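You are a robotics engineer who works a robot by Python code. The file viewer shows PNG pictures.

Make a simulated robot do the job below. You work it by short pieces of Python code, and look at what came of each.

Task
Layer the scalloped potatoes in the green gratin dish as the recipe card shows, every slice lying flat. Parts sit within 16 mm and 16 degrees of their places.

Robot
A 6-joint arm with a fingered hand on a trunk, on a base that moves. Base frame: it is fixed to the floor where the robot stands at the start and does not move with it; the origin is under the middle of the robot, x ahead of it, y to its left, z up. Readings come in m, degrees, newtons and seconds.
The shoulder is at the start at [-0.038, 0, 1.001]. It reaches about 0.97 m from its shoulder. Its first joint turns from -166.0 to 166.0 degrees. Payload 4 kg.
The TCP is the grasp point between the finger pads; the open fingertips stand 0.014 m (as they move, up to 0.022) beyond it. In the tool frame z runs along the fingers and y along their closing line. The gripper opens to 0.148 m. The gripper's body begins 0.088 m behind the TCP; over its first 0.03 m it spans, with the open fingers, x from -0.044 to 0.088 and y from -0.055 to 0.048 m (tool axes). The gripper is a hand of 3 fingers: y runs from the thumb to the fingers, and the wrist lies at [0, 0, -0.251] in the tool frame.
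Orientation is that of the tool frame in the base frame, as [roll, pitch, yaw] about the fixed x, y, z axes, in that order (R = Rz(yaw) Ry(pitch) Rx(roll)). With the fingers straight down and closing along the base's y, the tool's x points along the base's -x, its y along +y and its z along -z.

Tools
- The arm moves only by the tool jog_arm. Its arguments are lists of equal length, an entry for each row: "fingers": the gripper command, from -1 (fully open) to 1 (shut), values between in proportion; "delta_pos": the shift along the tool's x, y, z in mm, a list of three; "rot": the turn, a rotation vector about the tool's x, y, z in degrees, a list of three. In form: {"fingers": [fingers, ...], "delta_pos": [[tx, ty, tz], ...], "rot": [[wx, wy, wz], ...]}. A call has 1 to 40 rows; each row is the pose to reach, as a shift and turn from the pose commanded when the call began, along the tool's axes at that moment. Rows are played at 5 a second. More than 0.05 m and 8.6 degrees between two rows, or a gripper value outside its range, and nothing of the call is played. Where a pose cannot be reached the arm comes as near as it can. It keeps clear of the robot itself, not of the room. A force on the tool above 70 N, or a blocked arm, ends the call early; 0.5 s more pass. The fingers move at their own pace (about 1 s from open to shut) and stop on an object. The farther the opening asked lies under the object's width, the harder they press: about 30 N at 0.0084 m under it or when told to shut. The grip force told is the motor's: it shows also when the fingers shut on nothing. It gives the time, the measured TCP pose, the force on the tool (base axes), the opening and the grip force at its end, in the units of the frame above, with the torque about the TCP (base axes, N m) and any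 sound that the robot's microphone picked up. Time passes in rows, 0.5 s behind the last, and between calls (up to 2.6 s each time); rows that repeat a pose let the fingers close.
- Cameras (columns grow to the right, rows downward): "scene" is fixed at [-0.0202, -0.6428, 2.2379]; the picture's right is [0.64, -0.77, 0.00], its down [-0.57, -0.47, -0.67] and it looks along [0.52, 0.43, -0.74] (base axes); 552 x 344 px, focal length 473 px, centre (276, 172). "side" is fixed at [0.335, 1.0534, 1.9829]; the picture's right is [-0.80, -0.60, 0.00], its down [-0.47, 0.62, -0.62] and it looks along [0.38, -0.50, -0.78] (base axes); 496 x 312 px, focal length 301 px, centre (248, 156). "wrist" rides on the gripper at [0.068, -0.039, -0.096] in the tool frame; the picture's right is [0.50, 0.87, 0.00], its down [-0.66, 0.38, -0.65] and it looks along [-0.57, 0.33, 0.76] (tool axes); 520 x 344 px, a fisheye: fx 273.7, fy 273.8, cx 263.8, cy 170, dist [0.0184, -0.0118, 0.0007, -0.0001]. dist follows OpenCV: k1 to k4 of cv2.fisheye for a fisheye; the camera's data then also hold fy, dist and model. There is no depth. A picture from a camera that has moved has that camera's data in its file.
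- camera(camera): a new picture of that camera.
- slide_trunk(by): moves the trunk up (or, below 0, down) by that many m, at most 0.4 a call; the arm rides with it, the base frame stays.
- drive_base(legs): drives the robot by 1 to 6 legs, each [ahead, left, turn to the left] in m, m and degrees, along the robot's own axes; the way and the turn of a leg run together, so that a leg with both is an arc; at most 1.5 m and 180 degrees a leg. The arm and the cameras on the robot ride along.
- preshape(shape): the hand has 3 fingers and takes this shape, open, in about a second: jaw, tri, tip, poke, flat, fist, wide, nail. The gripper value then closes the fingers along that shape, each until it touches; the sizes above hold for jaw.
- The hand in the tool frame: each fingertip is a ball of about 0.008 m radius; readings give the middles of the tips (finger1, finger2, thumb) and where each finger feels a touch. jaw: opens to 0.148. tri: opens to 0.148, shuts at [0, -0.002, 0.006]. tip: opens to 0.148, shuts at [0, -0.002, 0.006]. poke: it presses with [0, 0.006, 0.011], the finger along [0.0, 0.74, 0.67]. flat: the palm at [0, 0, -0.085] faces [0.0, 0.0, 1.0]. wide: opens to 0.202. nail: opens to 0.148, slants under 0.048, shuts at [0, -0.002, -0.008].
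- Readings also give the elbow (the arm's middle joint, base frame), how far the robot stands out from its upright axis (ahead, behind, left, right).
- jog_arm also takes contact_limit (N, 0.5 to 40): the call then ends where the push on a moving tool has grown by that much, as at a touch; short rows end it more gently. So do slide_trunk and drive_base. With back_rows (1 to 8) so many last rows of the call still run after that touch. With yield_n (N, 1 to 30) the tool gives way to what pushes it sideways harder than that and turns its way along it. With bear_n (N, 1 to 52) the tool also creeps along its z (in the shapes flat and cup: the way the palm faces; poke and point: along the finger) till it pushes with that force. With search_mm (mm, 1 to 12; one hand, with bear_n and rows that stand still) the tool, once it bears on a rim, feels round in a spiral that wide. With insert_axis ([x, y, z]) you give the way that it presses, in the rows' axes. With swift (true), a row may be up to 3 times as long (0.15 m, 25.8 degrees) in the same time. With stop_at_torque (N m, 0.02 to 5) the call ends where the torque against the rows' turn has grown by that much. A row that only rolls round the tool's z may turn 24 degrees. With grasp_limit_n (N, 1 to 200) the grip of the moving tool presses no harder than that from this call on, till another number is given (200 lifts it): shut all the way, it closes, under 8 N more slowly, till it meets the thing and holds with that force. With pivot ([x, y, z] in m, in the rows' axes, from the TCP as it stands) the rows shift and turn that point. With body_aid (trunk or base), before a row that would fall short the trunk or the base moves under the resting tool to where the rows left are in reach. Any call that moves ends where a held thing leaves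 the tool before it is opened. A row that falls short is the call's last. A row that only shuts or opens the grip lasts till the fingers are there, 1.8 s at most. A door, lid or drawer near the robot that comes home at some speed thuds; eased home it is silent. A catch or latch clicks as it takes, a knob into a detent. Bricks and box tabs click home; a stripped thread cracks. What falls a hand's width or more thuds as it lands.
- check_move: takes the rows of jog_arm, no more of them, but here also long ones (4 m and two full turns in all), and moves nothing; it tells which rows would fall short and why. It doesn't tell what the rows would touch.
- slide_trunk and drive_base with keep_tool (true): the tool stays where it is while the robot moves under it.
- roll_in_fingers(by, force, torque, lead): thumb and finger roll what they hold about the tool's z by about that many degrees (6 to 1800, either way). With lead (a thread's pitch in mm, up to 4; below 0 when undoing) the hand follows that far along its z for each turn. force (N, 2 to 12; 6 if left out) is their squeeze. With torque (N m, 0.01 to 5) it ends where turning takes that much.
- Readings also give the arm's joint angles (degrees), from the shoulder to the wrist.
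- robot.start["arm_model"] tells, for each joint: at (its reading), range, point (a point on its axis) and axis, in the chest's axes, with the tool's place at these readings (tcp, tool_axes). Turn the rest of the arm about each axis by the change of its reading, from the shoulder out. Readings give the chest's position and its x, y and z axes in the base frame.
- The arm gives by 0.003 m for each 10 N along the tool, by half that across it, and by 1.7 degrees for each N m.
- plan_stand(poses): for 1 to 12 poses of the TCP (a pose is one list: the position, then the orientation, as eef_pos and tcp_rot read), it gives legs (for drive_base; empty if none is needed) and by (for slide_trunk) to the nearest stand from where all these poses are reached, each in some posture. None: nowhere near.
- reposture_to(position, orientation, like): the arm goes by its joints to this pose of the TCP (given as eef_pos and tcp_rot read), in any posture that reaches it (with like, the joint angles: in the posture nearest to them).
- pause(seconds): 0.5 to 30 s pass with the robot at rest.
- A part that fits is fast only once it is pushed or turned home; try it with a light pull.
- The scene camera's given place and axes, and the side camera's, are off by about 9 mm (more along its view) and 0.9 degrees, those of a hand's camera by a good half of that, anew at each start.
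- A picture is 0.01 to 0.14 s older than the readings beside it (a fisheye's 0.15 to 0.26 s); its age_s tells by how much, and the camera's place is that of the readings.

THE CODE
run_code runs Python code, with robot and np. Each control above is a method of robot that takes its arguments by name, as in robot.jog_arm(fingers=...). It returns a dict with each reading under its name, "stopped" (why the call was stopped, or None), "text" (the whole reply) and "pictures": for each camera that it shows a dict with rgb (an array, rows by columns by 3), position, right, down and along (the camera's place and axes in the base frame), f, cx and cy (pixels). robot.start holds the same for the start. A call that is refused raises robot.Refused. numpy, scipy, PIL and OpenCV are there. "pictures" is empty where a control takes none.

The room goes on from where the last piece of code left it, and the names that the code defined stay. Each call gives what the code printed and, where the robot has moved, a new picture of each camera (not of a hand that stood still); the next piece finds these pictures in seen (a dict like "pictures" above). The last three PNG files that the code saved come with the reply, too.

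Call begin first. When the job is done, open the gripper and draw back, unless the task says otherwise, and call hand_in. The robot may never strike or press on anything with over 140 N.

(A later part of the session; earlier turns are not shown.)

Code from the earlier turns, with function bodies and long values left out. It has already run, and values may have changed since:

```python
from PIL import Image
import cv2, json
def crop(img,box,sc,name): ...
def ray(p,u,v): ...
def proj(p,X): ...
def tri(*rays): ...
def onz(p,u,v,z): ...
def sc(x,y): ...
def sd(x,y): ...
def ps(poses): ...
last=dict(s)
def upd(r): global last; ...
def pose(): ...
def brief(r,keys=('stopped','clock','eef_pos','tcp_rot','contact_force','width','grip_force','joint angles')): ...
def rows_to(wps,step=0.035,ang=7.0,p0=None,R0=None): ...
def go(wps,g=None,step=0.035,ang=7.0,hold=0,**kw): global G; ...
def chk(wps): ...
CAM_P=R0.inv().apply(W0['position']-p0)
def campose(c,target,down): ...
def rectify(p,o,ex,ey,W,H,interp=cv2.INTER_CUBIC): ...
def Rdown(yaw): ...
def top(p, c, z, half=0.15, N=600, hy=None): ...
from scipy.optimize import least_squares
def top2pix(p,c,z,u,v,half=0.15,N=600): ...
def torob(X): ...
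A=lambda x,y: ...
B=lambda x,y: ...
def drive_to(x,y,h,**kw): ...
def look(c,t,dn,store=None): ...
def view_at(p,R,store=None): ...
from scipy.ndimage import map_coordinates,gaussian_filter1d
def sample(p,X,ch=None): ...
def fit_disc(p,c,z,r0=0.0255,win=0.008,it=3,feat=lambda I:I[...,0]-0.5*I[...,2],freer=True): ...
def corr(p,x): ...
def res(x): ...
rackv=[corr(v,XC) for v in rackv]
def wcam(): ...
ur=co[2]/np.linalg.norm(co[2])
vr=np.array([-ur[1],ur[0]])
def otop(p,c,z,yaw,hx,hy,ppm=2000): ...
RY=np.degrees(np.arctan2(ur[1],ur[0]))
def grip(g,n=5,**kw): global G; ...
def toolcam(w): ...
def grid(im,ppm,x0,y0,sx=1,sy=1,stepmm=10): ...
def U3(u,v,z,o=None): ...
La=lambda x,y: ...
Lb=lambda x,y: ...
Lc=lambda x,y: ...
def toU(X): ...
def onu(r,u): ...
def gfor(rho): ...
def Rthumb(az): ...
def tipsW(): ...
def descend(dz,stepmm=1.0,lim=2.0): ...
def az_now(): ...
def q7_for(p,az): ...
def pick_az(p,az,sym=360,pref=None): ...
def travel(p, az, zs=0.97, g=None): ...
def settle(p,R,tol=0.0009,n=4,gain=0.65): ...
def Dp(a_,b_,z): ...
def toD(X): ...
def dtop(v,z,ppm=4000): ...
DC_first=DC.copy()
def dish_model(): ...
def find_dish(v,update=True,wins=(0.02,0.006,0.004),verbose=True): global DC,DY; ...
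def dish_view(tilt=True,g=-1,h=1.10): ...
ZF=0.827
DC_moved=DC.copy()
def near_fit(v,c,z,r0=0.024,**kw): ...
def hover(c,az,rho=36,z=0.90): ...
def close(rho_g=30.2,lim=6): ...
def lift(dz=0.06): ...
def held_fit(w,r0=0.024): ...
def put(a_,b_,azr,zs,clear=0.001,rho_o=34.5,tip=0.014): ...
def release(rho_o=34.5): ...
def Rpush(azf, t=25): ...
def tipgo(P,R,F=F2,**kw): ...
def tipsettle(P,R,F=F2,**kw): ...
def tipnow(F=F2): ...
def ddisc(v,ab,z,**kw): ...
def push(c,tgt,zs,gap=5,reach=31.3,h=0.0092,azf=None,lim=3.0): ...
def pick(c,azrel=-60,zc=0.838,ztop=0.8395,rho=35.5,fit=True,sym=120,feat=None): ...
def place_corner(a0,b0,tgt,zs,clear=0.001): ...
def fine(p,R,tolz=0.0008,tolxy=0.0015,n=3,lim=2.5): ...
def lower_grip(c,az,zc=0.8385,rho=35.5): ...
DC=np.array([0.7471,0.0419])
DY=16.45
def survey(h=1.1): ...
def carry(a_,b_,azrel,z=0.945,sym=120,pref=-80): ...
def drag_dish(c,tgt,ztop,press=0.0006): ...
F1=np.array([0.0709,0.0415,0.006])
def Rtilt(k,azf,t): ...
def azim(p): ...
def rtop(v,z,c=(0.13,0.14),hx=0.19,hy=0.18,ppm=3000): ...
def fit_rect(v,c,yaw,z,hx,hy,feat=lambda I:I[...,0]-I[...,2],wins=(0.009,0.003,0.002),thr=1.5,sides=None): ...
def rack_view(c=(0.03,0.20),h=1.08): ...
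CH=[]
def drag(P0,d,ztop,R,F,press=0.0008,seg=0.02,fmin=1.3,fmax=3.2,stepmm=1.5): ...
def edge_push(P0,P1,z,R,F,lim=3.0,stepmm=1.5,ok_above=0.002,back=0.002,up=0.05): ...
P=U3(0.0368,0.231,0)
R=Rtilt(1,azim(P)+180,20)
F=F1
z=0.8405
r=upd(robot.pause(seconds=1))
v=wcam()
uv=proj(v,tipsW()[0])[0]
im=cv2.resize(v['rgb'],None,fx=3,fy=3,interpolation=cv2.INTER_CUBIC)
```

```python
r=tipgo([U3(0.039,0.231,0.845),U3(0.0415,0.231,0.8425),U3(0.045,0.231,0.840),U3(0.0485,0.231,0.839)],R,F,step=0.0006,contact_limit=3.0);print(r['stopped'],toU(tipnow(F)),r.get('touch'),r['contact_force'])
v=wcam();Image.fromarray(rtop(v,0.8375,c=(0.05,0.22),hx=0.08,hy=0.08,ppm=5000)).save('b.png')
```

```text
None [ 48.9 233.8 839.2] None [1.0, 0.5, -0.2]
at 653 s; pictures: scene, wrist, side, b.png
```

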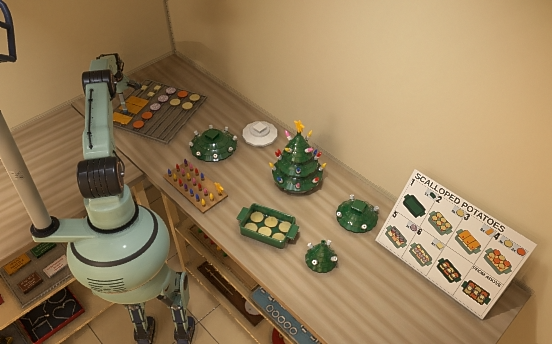

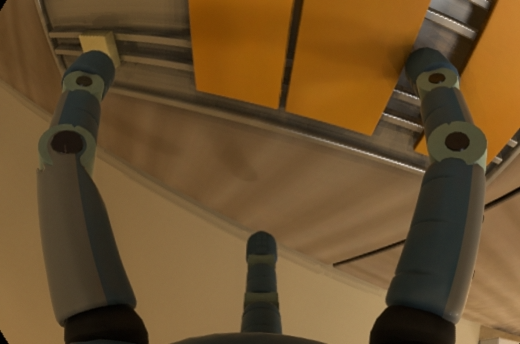

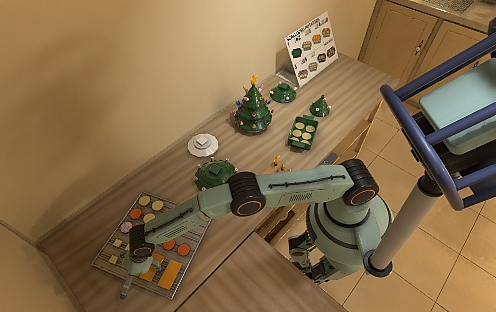

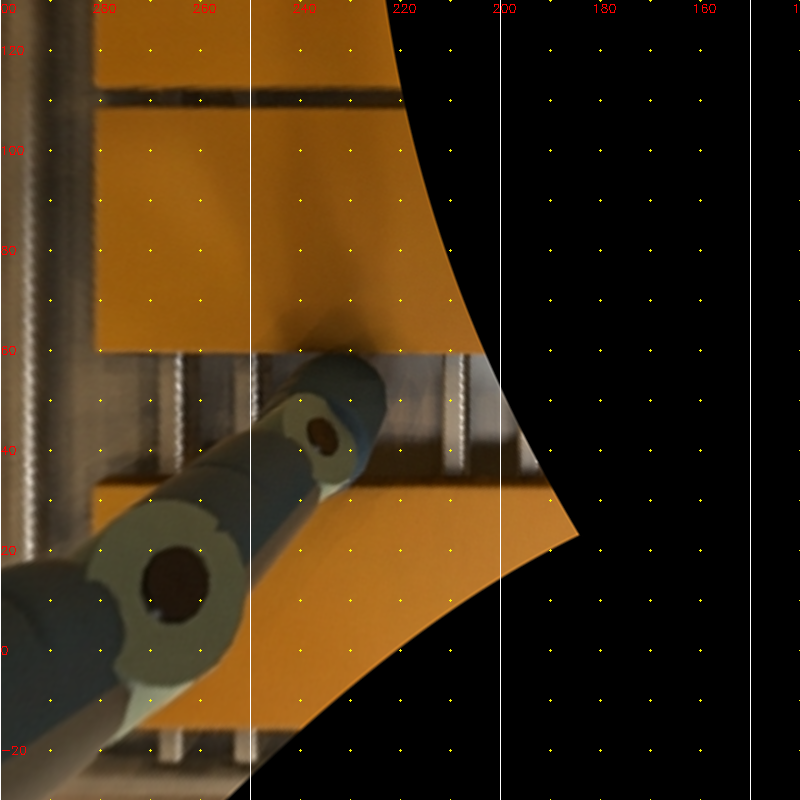

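```python
r=tipgo([U3(0.040,0.231,0.8385)],R,F,step=0.001,contact_limit=3.0);print(r['stopped'],toU(tipnow(F)))
r=tipgo([U3(0.012,0.231,0.8385)],R,F,step=0.001,contact_limit=2.5);print(r['stopped'],toU(tipnow(F)),r.get('touch'),r['contact_force'])
p,Q=pose();go([(p+np.r_[ur*0.003,0.008],Q)],step=0.003);go([(p+[0,0,0.05],Q)],step=0.015)
v=rack_view(c=(0.0,0.20),h=1.04)
f=fit_rect(v,U3(-0.019,0.231,0),RY,0.8375,0.025,0.05);print(toU(np.r_[f[0],0]),f[1]-RY,f[2])
Image.fromarray(rtop(v,0.8375,c=(0.05,0.2),hx=0.13,hy=0.11)).save('a.png')
```

```text
None [ 40.9 228.5 840.5]
None [ 11.3 232.  837.5] None [-0.4, -0.2, -0.4]
[-25.1 231.1   0. ] -1.2411317494095435 1.0
at 667 s; pictures: scene, wrist, side, a.png
```

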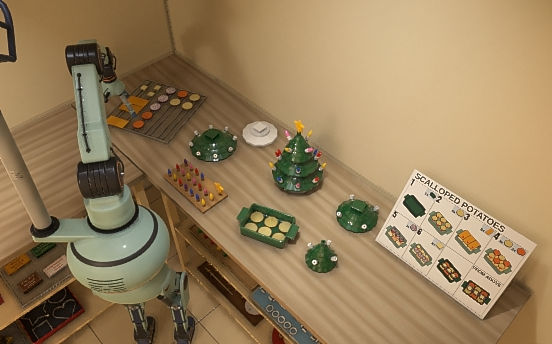

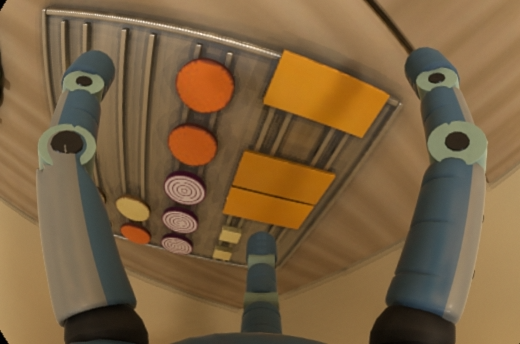

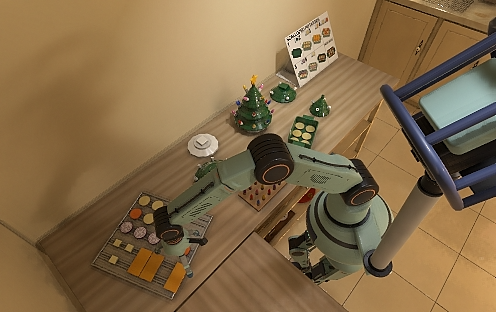

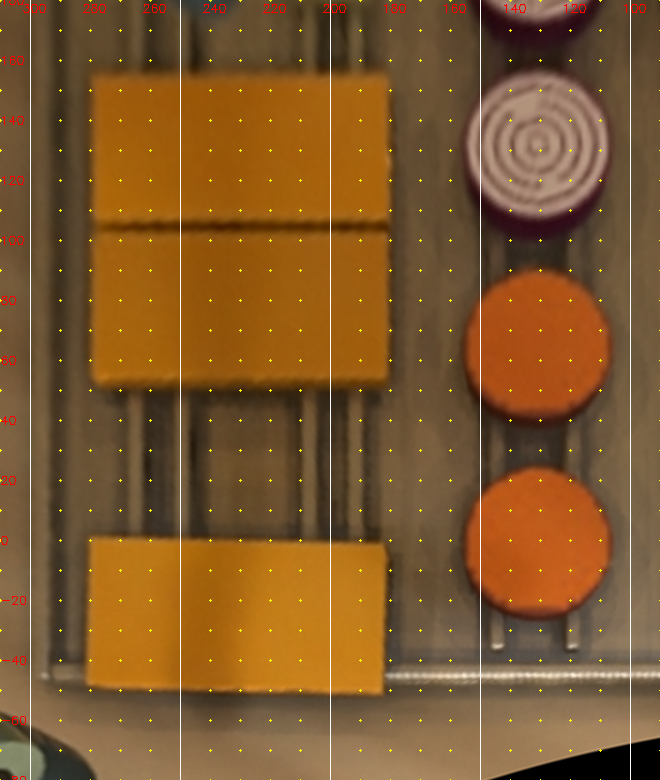

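```python
def pick_cheese(c,yaw,zc=0.8358):
    u=lambda y:np.array([np.cos(np.radians(y)),np.sin(np.radians(y))])
    az=pick_az(c,yaw-120,360,pref=-20)
    v=hover(c-u(yaw)*0.0115,az,rho=49,z=0.885)
    f=fit_rect(v,c,yaw,0.8375,0.025,0.05,wins=(0.005,0.003,0.002));print('seen',np.round((f[0]-c)*1000,1),round(f[1]-yaw,1),f[2])
    if f[2]<0.45: raise RuntimeError('unsure')
    c=f[0];az+=f[1]-yaw;yaw=f[1]
    r=lower_grip(c-u(yaw)*0.0115,az,zc=zc,rho=49)
    if pose()[0][2]-0.006>0.8378: raise RuntimeError('too high')
    w0=wcam();close(rho_g=42,lim=6);w1=wcam()
    Image.fromarray(np.hstack([cv2.resize(q['rgb'][0:250,80:440],None,fx=2,fy=2,interpolation=cv2.INTER_CUBIC) for q in (w0,w1)])).save('a.png')
def held_rect(hx=0.025,hy=0.05,c0=0.011,ztop=0.0042):
    # pose of the held slice, in a frame with x toward finger2 and z up
    w=wcam();p,R=pose();az=az_now();f=None
    q=dict(w);T=Rthumb(-120)*R.inv()
    q['position']=T.apply(w['position']-p)
    for k in('right','down','along'):q[k]=T.apply(w[k])
    f=fit_rect(q,[c0,0],0,-ztop,hx,hy,wins=(0.005,0.003,0.002));print('held',np.round(f[0]*1000,1),round(f[1],1),round(f[2],2))
    return f,q
pick_cheese(f[0],f[1])
lift(0.03);fh,q=held_rect();Image.fromarray(grid(otop(q,[0.01,0],-0.0042,0,0.05,0.07,5000),5000,70,60,-1,-1)).save('b.png')
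```

```text
seen [0.8 2.4] -0.2 0.9459459459459459
down [0.  0.7 0.3] False [-0.4  0.4  0.7] None
closed 0.067 0.8 [[0.0288, 0.0226, 0.005], [-0.0315, 0.0181, 0.0057], [-0.0061, -0.0368, 0.0054]] [0.06, -0.06, 0.24] [0.7435, 0.9363, 0.8425]
lifted None None 0.0678 0.4 [[0.0291, 0.023, 0.0062], [-0.0313, 0.0183, 0.0062], [-0.0059, -0.0383, 0.0059]]
held [ 8.3 -1.3] 0.1 0.78
at 679 s; pictures: scene, wrist, side, a.png, b.png
```

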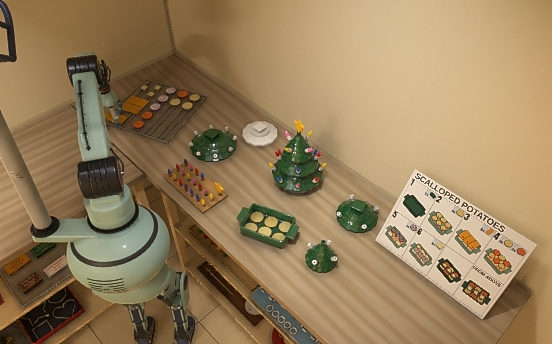

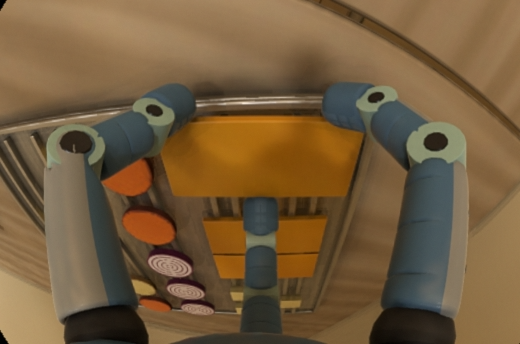

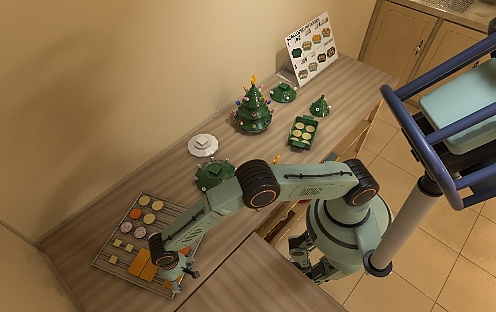

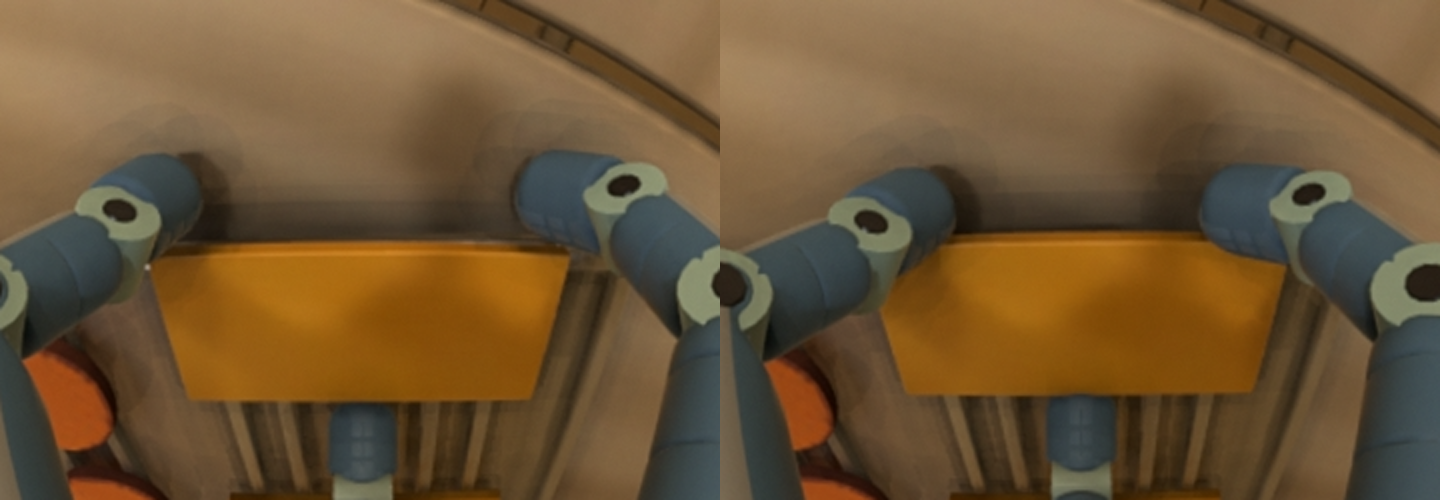

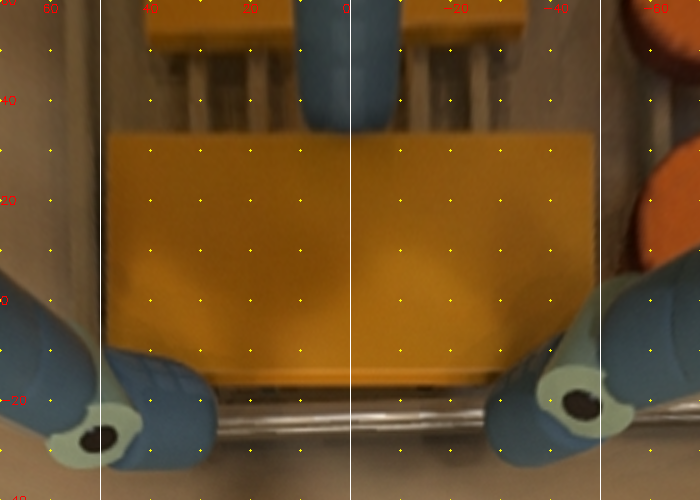

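```python
p,R=pose();go([([p[0],p[1],0.8445],R)],step=0.004,contact_limit=2.5)
close(rho_g=39.5,lim=4);print(last['fingertips']);lift(0.03);fh,q=held_rect(ztop=0.0055);Image.fromarray(grid(otop(q,[0.01,0],-0.0055,0,0.05,0.07,5000),5000,70,60,-1,-1)).save('b.png')
```

```text
closed 0.0645 3.3 [[0.0274, 0.0208, 0.0054], [-0.0321, 0.0176, 0.0061], [-0.0061, -0.0366, 0.0062]] [0.02, -0.18, -0.32] [0.7435, 0.9358, 0.8461]
[[0.0328, 0.0177, 0.0053], [-0.0372, 0.0202, 0.0056], [0.0003, -0.0387, 0.0057]]
lifted None None 0.0643 4.3 [[0.0281, 0.0207, 0.0054], [-0.0323, 0.0179, 0.0058], [-0.0062, -0.036, 0.0055]]
held [10.5 -0.5] 0.7 0.69
at 684 s; pictures: scene, wrist, side, b.png
```

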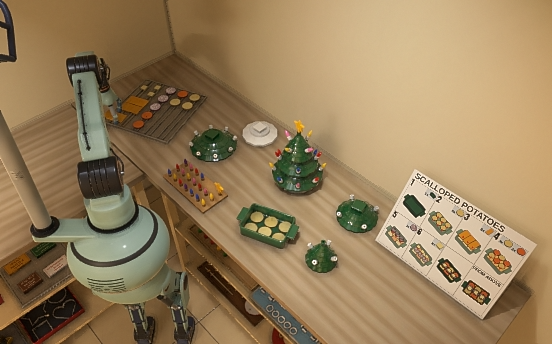

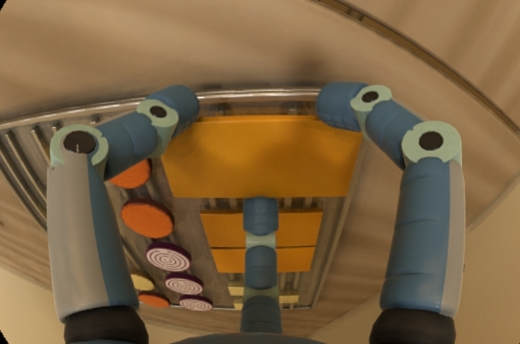

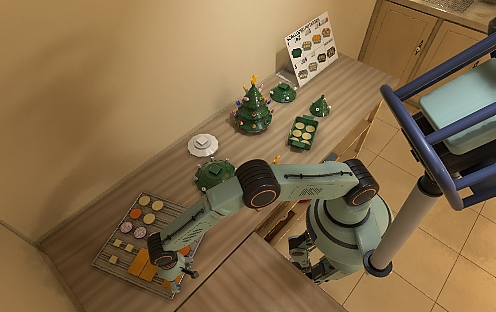

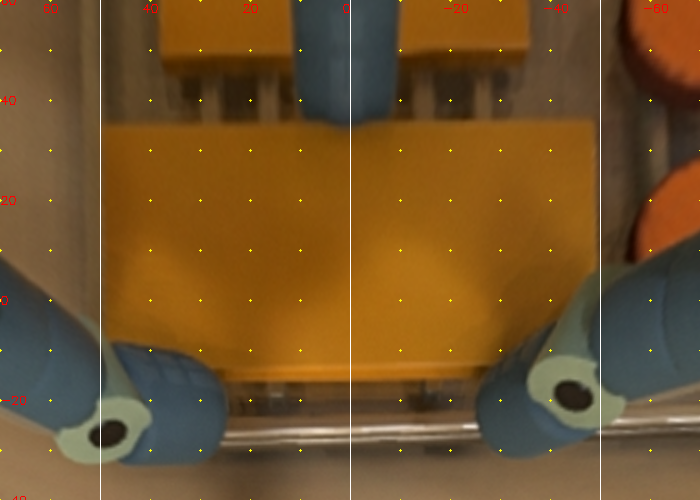

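```python
p,R=pose();go([([p[0],p[1],0.97],R)],step=0.02)
azr,v=carry(0,41,-210,sym=360)
fh,q=held_rect(ztop=0.0055)
azr-=fh[1];R=Rthumb(DY+azr)
go([(Dp(0,41,0.893),R)],step=0.02,hold=1);print(settle(Dp(0,41,0.889),R));upd(robot.pause(seconds=0.5))
v=wcam();f=find_dish(v,update=False)
Image.fromarray(np.hstack([dtop(v,0.868),dtop(v,pose()[0][2]-0.0055)])).save('a.png')
```

```text
dish [0.7474 0.0405] 16.45 shift [-0.1 -1.4] 0.0 n 35 rms 0.44
carry 0.064 3.3
held [11.3 -0. ] 1.0 0.69
[-1.2 -0.9 -0.2]
dish [0.7487 0.04  ] 16.39 shift [ 1.  -2.3] -0.06 n 52 rms 0.42
at 698 s; pictures: scene, wrist, side, a.png
```

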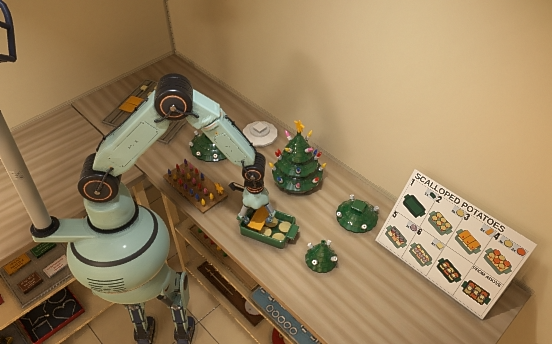

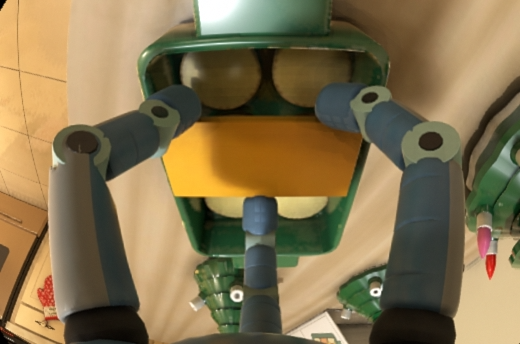

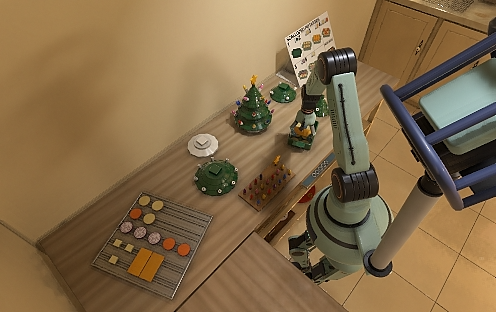

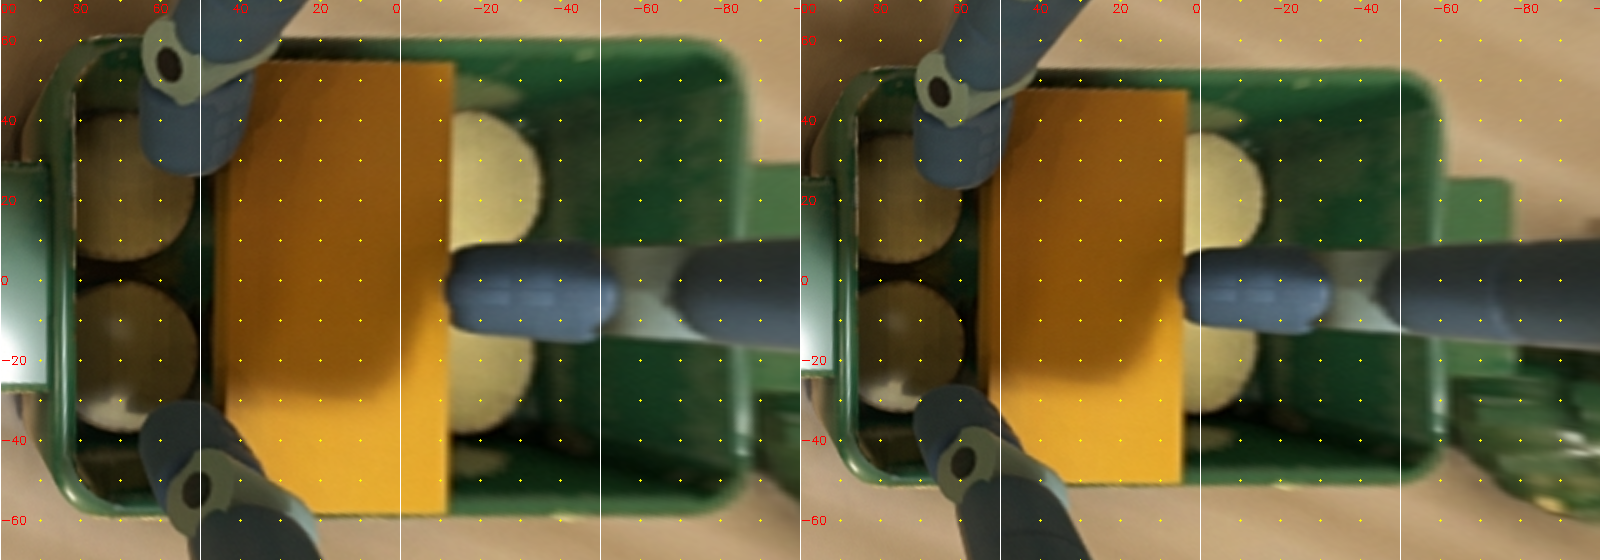

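```python
def put_cheese(bh,azr,zt=0.860,rho_o=45.5):
    R=Rthumb(DY+azr);a_=0.0
    go([(Dp(a_,bh,0.884),R)],step=0.01,hold=1);settle(Dp(a_,bh,0.882),R)
    for i in range(3):
        upd(robot.pause(seconds=0.5));v=wcam();f=find_dish(v,update=False,verbose=False)
        ea=toD(f[0])[0]-toD(pose()[0])[0];print('a error',round(ea,1),'dish',np.round(toD(f[0]),1))
        if abs(ea)<1.2: break
        p,Q=pose();go([(p+(Dp(ea*0.8,0,0)-Dp(0,0,0)),Q)],hold=2)
    p,Q=pose();r=go([([p[0],p[1],zt],Q)],step=0.0015,contact_limit=2.5)
    print('down',bool(r['stopped']),np.round(toD(pose()[0]),1),pose()[0][2],r.get('touch'))
    if pose()[0][2]>zt+0.005: return False
    w0=wcam();r=grip(gfor(rho_o),4);print('open',r['width'],r.get('touch'),r.get('mean force'));w1=wcam()
    Image.fromarray(np.hstack([w0['rgb'],w1['rgb']])).save('b.png')
    p,Q=pose();go([(p+[0,0,0.012],Q)],step=0.004);go([([p[0],p[1],0.93],Q)],step=0.02);return True
def dcheese(v,ab,z=None):
    f=fit_rect(v,Dp(*ab,0),DY,z or ZF+0.010,0.0495,0.0245,feat=lambda I:I[...,0]-0.55*I[...,1]-I[...,2],wins=(0.012,0.004,0.002),thr=1.0)
    return np.round(toD(f[0]),1),round(f[1]-DY,1),round(f[2],2)
assert put_cheese(41,azr)
v=survey();print(dcheese(v,(0,30)));Image.fromarray(dtop(v,ZF+0.010)).save('a.png')
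```

```text
a error -0.2 dish [-0.4 -3. ]
down False [ 0.4 42.3] 0.861 [[0.0272, 0.0214, 0.0063], [-0.0323, 0.018, 0.0057], [-0.0053, -0.0362, 0.0057]]
open 0.0748 [[0.0548, 0.035, -0.0104], None, None] [-1.84, -1.08, -0.06]
dish [0.7483 0.0447] 15.65 shift [1.9 2.4] -0.8 n 128 rms 0.36
(array([-0.6, 28.3]), np.float64(-1.0), np.float64(0.83))
at 712 s; pictures: scene, wrist, side, b.png, a.png
```

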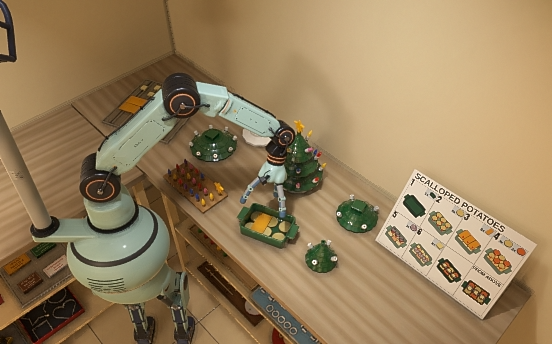

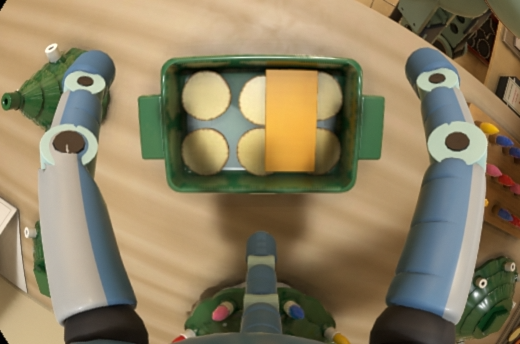

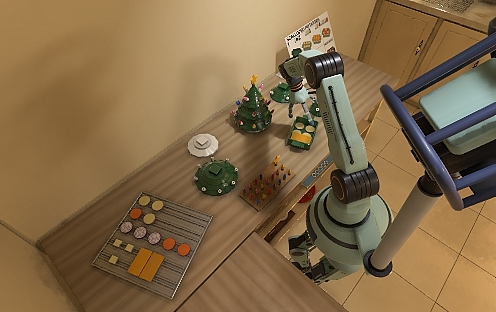

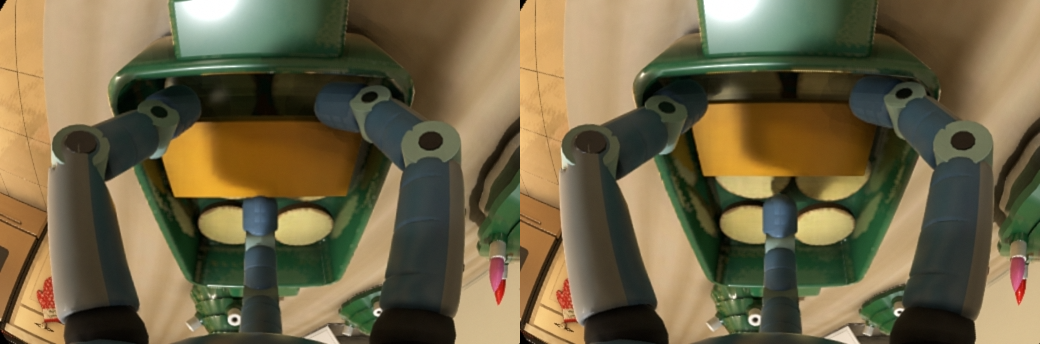

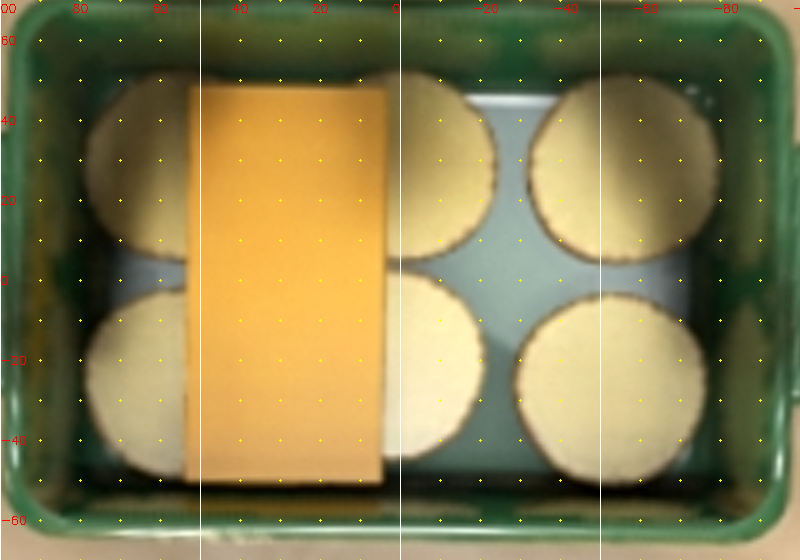

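```python
def refit():
    global DC,DY
    fs=[]
    for h in (1.10,1.05,1.09):
        v=dish_view(h=h);fs.append(find_dish(v,update=False))
    DC=np.mean([f[0] for f in fs],0);DY=float(np.mean([f[1] for f in fs]));print(DC,DY,np.linalg.norm(DC-DC_first),np.linalg.norm(DC-DC_moved))
refit();DC=DC-np.array([0.0002,0.0004])
v=survey();cc_=dcheese(v,(0,29));print(cc_)
def push_low(s0,s1,zs,sink=0.0,lim=3.0):
    R=Rpush(DY);s0=np.array(s0,float);s1=np.array(s1,float);z=zs+0.008
    tipgo([Dp(*s0,0.89),Dp(*s0,z+0.012)],R,step=0.02,hold=1,g=-1);e=tipsettle(Dp(*s0,z+0.008),R)
    r=tipgo([Dp(*s0,z-0.0015)],R,step=0.0005,contact_limit=2.0);q=tipnow()
    print('down',bool(r['stopped']),np.round(toD(q),1),round((q[2]-z)*1000,1),r.get('touch'))
    if q[2]-z>0.002: tipgo([Dp(*s0,0.89)],R,step=0.02);return False
    zz=max(q[2],z)+0.0003
    p,Q=pose();r=go([(p+Dp(*s1,zz-sink)-q,Q)],step=0.0012,contact_limit=lim);q=tipnow()
    print('pushed',bool(r['stopped']),np.round(toD(q),1),round((q[2]-z)*1000,1),r.get('touch'),r['contact_force'])
    d=(s1-s0)/np.linalg.norm(s1-s0);p,Q=pose();go([(p+Dp(*(-2*d),0.005)-Dp(0,0,0),Q)],step=0.003);tipgo([np.r_[tipnow()[:2],0.89]],R,step=0.02);return True
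a0,b0=cc_[0]
push_low((a0+0.5,b0-24.5-11),(0.5,54-24.5-6.5),ZF+0.006,sink=0.0015)
v=survey();print(dcheese(v,(0,52)));Image.fromarray(dtop(v,ZF+0.010)).save('a.png')
```

```text
dish [0.7483 0.0426] 15.79 shift [1.4 0.4] -0.66 n 136 rms 0.39
dish [0.7487 0.0426] 15.76 shift [1.8 0.2] -0.69 n 142 rms 0.3
dish [0.7483 0.0435] 15.81 shift [1.6 1.1] -0.64 n 139 rms 0.4
[0.7485 0.0429] 15.784178304056512 0.04221389028674518 0.04343195864442792
dish [0.7478 0.044 ] 15.68 shift [-0.   1.6] -0.11 n 120 rms 0.5
(array([-0.6, 28.5]), np.float64(-0.4), np.float64(0.81))
down True [ 0.1 -5.6] -0.3 [None, [-0.0762, 0.0454, 0.0122], None]
pushed True [0.  8.8] -0.0 [None, [-0.0771, 0.0445, 0.0115], None] [-0.5, 0.0, 0.0]
dish [0.7477 0.0442] 15.66 shift [-0.1  1.8] -0.13 n 111 rms 0.42
(array([ 1.2, 39.9]), np.float64(-0.6), np.float64(0.92))
at 733 s; pictures: scene, wrist, side, a.png
```

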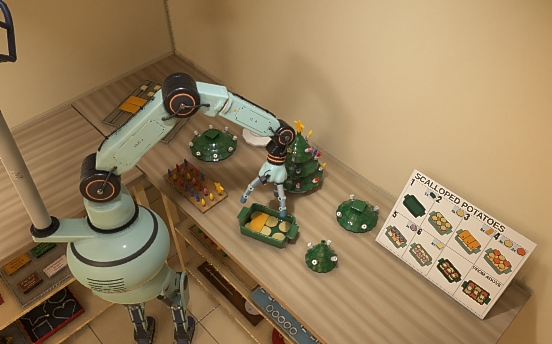

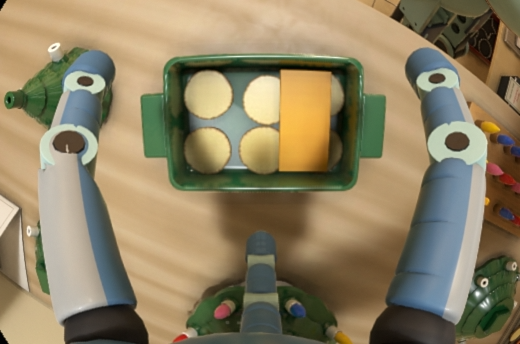

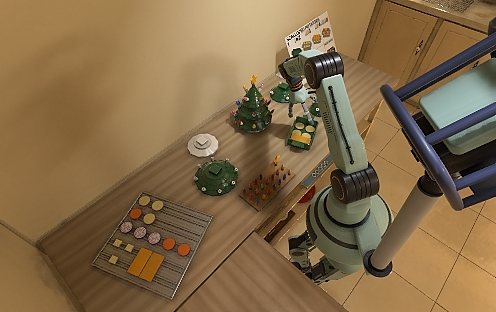

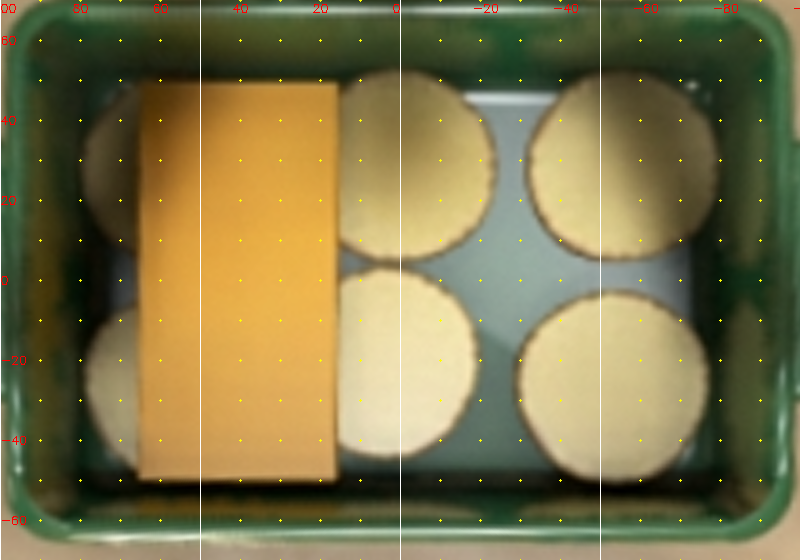

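```python
DC=np.array([0.7480,0.0432]);DY=15.72
push_low((3.0,5.5),(1.5,54-24.5-6.5),ZF+0.006,sink=0.0)
v=survey();print(dcheese(v,(0,52)));Image.fromarray(dtop(v,ZF+0.010)).save('a.png')
```

```text
down False [2.2 5.2] 0.1 None
pushed False [ 2.  23.6] -0.4 None [-0.7, 0.8, 0.1]
dish [0.7491 0.0433] 15.78 shift [ 1.1 -0.2] 0.06 n 116 rms 0.35
(array([-1.8, 53.2]), np.float64(1.6), np.float64(0.99))
at 748 s; pictures: scene, wrist, side, a.png
```

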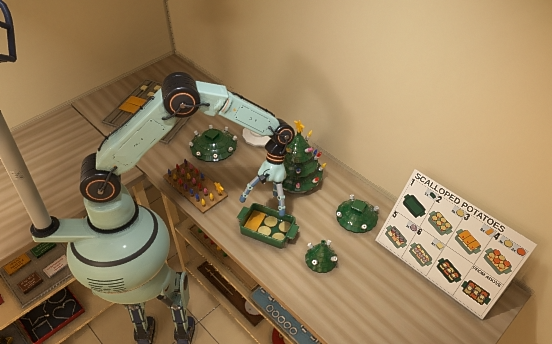

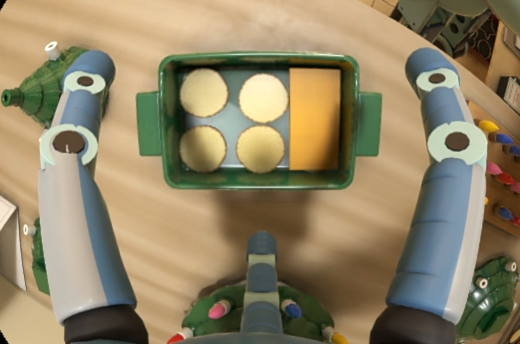

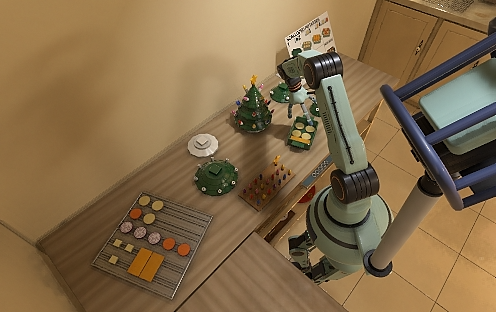

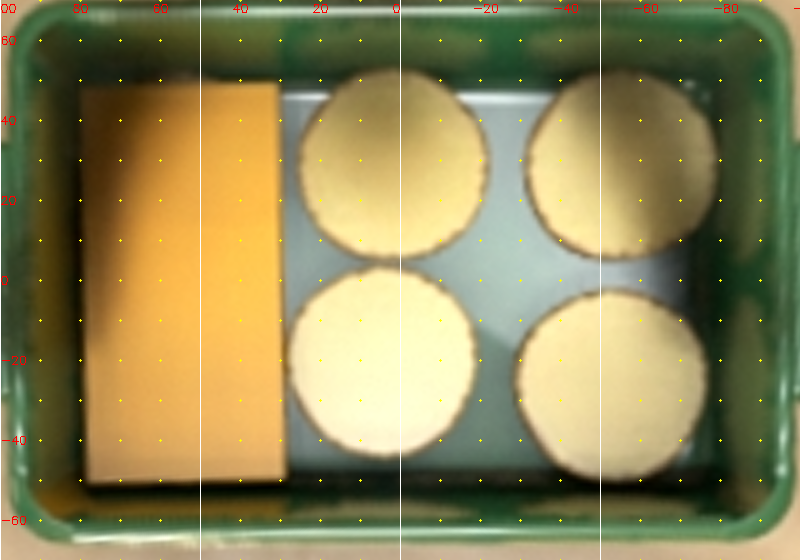

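```python
v=rack_view()
CH=[fit_rect(v,U3(u,0.231,0),RY,0.8375,0.0245,0.0495,wins=(0.005,0.002,0.002)) for u in (0.080,0.133)]
for f in CH: print(toU(np.r_[f[0],0]),f[1]-RY,f[2])
P=(CH[0][0]+CH[1][0])/2;F=F1;R=Rtilt(1,azim(P)+180,33);z=0.8455
print(chk([(np.r_[P,z+0.04]-R.apply(F),R),(np.r_[P,z]-R.apply(F),R)]))
tipgo([np.r_[P,z+0.04]],R,F,step=0.03);tipgo([np.r_[P,z+0.010]],R,F,step=0.015,hold=1);print(tipsettle(np.r_[P,z+0.007],R,F));upd(robot.pause(seconds=0.5))
v=wcam();print(toU(tipnow(F)),last['joint angles']);Image.fromarray(rtop(v,0.8375,c=(0.11,0.23),hx=0.08,hy=0.08,ppm=5000)).save('b.png')
```

```text
[ 80.4 231.9   0. ] -0.1897382790001494 1.0
[133.1 231.6   0. ] 0.07812707762921534 1.0
every row is in reach
fingertips at the last pose, as now bent (base frame): [[0.88, 0.973, 0.846], [0.895, 1.098, 0.913], [1.002, 1.005, 0.913]]
[0.9 0.4 0.7]
[107.7 232.1 853.2] [-9.5, 62.5, 0.0, 52.6, -2.2, 26.3, -118.3]
at 762 s; pictures: scene, wrist, side, b.png
```

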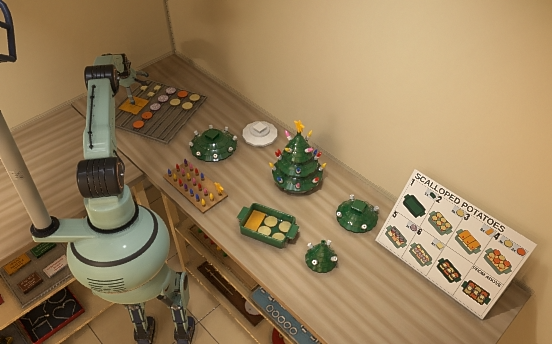

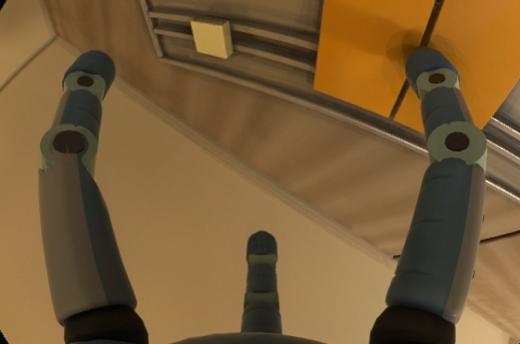

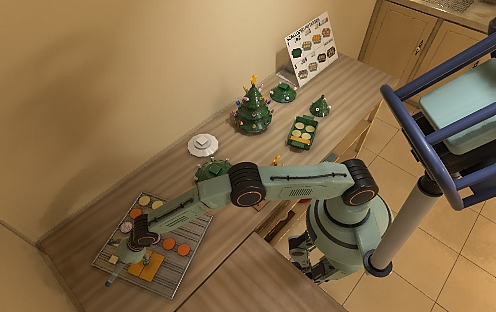

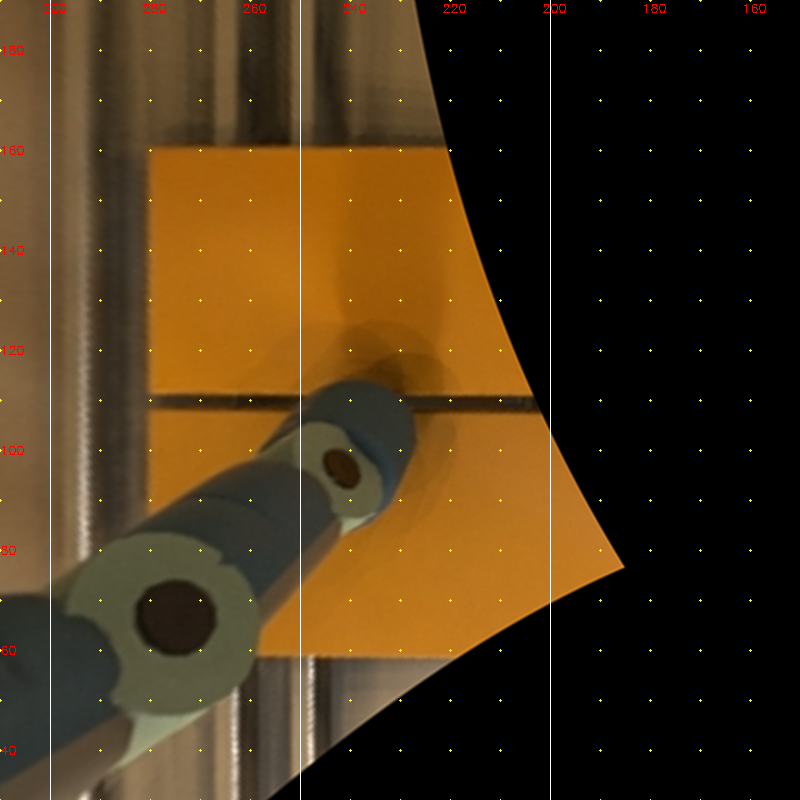

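```python
def rel(dv,**kw):
    p,Q=pose();return go([(p+np.array(dv),Q)],**kw)
ur3=np.r_[ur,0];vr3=np.r_[vr,0]
rel(ur3*0.0045,hold=2);print(toU(tipnow(F)))
r=rel([0,0,-0.011],step=0.0005,contact_limit=2.0);print(r['stopped'],toU(tipnow(F)),r.get('touch'))
r=rel([0,0,-0.0008],step=0.001,hold=3);print(r['mean force'],toU(tipnow(F)))
for i in range(3):
    r=rel(-ur3*0.007+[0,0,-0.0005 if r['mean force'][2]<2 else 0],step=0.001,hold=3);print(r['mean force'],toU(tipnow(F)),r.get('touch'))
v=wcam();Image.fromarray(rtop(v,0.8375,c=(0.10,0.23),hx=0.08,hy=0.08,ppm=5000)).save('b.png')
```

```text
[109.3 231.5 852. ]
stopped in row 16: the force on the tool changed by as much as was asked; the commanded pose now lies on the row's line, as far along as the tool got [111.  232.2 846. ] [[0.0771, 0.0447, 0.0111], None, None]
[0.7, 0.15, 2.16] [108.5 231.  847.3]
[-0.16, -0.54, 0.13] [101.4 232.  846.7] None
[0.34, -0.07, 2.16] [ 94.1 231.2 846.8] [[0.0774, 0.045, 0.011], None, None]
[0.77, 0.58, 2.45] [ 89.6 231.1 845.6] [[0.0771, 0.0444, 0.0114], None, None]
at 774 s; pictures: scene, wrist, side, b.png
```

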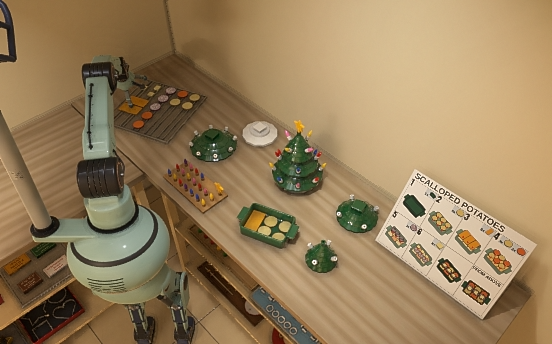

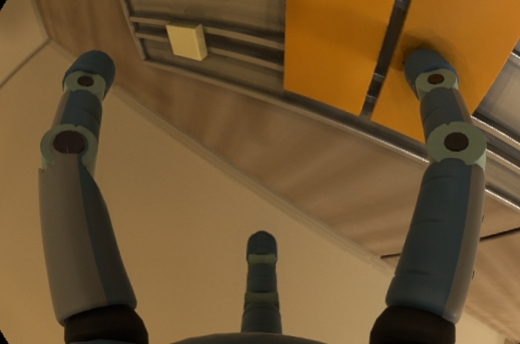

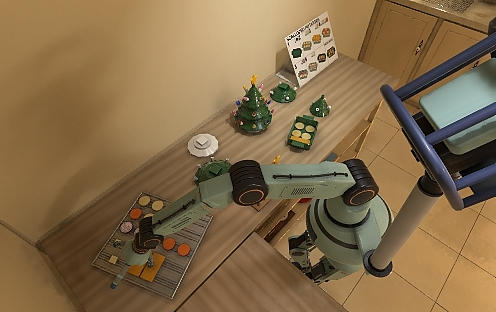

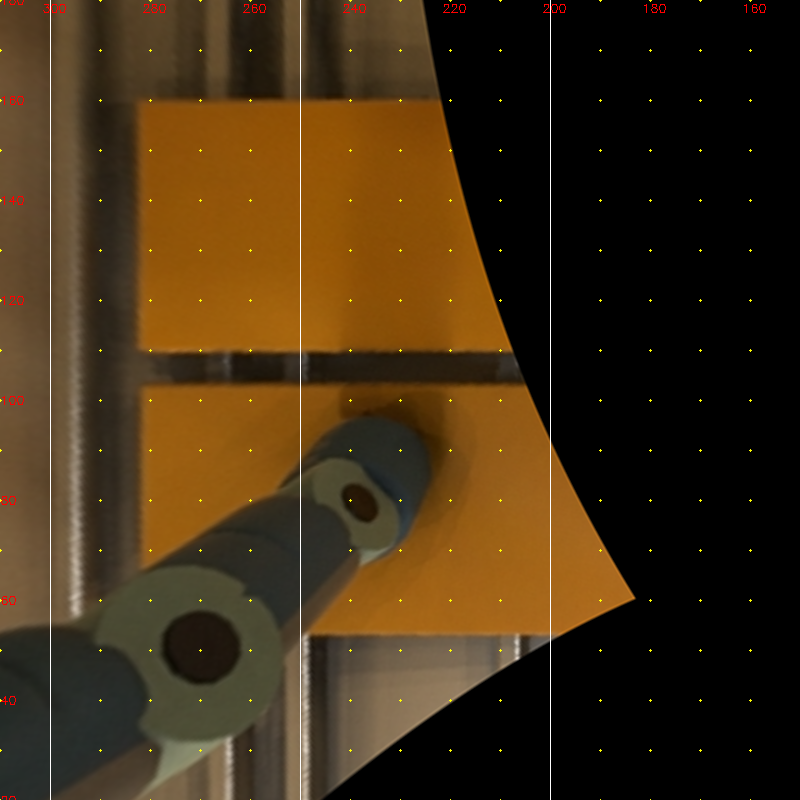

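```python
rel([0,0,0.006],step=0.003);q=tipnow(F);rel(U3(0.1095,0.2325,q[2])-q,step=0.005,hold=2);q=tipnow(F);print(toU(q))
rel((U3(0.1095,0.2325,q[2])-q)*0.6,hold=2);print(toU(tipnow(F)))
r=rel([0,0,-0.011],step=0.0005,contact_limit=2.0);print(r['stopped'],toU(tipnow(F)),r.get('touch'))
fz=0
for i in range(5):
    r=rel(-ur3*0.003+[0,0,-0.0012 if fz<2 else -0.0003],step=0.001,hold=3);fz=r['mean force'][2];print(r['mean force'],toU(tipnow(F)),r.get('touch'))
    if fz>4.5: break
v=wcam();Image.fromarray(rtop(v,0.8375,c=(0.10,0.23),hx=0.08,hy=0.08,ppm=5000)).save('b.png')
```

```text
[108.8 231.5 850.3]
[109.5 234.1 852.3]
stopped in row 20: the force on the tool changed by as much as was asked; the commanded pose now lies on the row's line, as far along as the tool got [109.1 233.2 844.7] [[0.0733, 0.0426, 0.0119], None, None]
[-0.19, 0.0, 0.18] [104.7 232.7 842.8] None
[0.35, 0.39, 0.04] [102.4 233.8 841.1] None
[0.02, 0.29, 0.12] [ 99.6 233.5 842. ] None
[0.11, -0.14, -0.51] [ 97.2 233.1 839.6] None
[0.12, 0.04, -0.39] [ 95.7 233.3 838.5] None
at 789 s; pictures: scene, wrist, side, b.png
```

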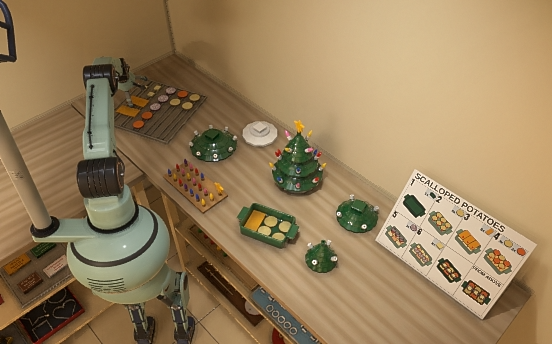

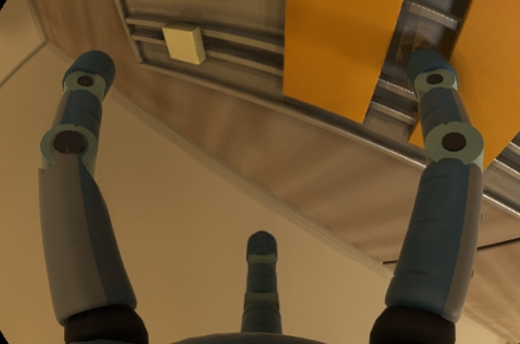

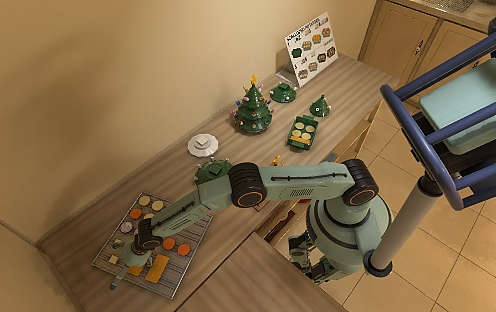

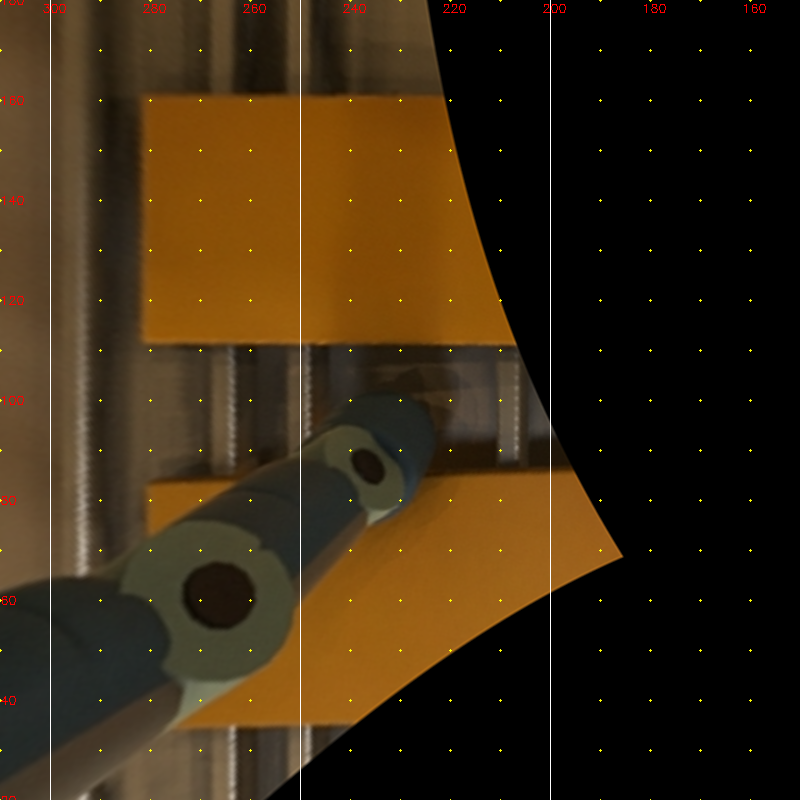

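```python
def cheese_edge(v,u0):
    vs=np.arange(0.2,0.278,0.002);ss=np.arange(u0-0.008,u0+0.008,0.0003)
    X=np.array([[U3(u,vv,0.8375) for u in ss] for vv in vs]);I=sample(v,X);g=gaussian_filter1d(I[...,0]-I[...,2],2,axis=1,order=1,mode='nearest')
    i=g.argmin(1);ok=(g.min(1)<-4)&((vs<0.222)|(vs>0.268))&(I.sum(2).min(1)>0)
    if ok.sum()<4: return None
    q=least_squares(lambda q:q[0]+q[1]*(vs[ok]-0.231)-ss[i][ok],[u0,0],loss='cauchy',f_scale=0.0005,x_scale=[0.001,0.02]).x
    return q[0],-np.degrees(q[1]),ok.sum()
def pull_cheese(uend,F,z=0.8385,seg=0.022):
    while True:
        q=toU(tipnow(F));upd(robot.pause(seconds=0.5));v=wcam();e=cheese_edge(v,q[0]/1000-0.011);print(q,e)
        if q[0]/1000<uend+0.002: break
        yaw=0 if e is None else e[1]
        vt=0.2305-np.clip(yaw*0.0015,-0.008,0.008);ut=max(uend,q[0]/1000-seg)
        d=U3(ut,vt,z)-tipnow(F);d[2]*=0.6
        r=rel(d,step=0.0015,contact_limit=3)
        if r['stopped']: print('stopped',r.get('touch'));break
    rel(ur3*0.003+[0,0,0.008],step=0.003);rel([0,0,0.045],step=0.015)
pull_cheese(0.0145,F)
v=rack_view(c=(0.0,0.20),h=1.04)
f=fit_rect(v,U3(-0.022,0.231,0),RY,0.8375,0.025,0.05);print(toU(np.r_[f[0],0]),f[1]-RY,f[2])
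Image.fromarray(rtop(v,0.8375,c=(0.05,0.2),hx=0.13,hy=0.11)).save('a.png')
```

```text
[ 95.7 233.3 838.5] (np.float64(0.08488990575103128), np.float64(1.7114353247216754), np.int64(17))
[ 70.9 228.2 840.2] (np.float64(0.0628681897039534), np.float64(1.9729215114177565), np.int64(17))
[ 49.2 228.7 839.6] (np.float64(0.04108589601919116), np.float64(1.7653645494230668), np.int64(16))
[ 27.3 226.8 837.1] (np.float64(0.019102362704643706), np.float64(1.0427941748276495), np.int64(17))
[ 13.9 227.9 838.9] (np.float64(0.005317411164277389), np.float64(0.9380097538756762), np.int64(17))
[-21.5 224.7   0. ] 1.2314687337675139 1.0
at 810 s; pictures: scene, wrist, side, a.png
```

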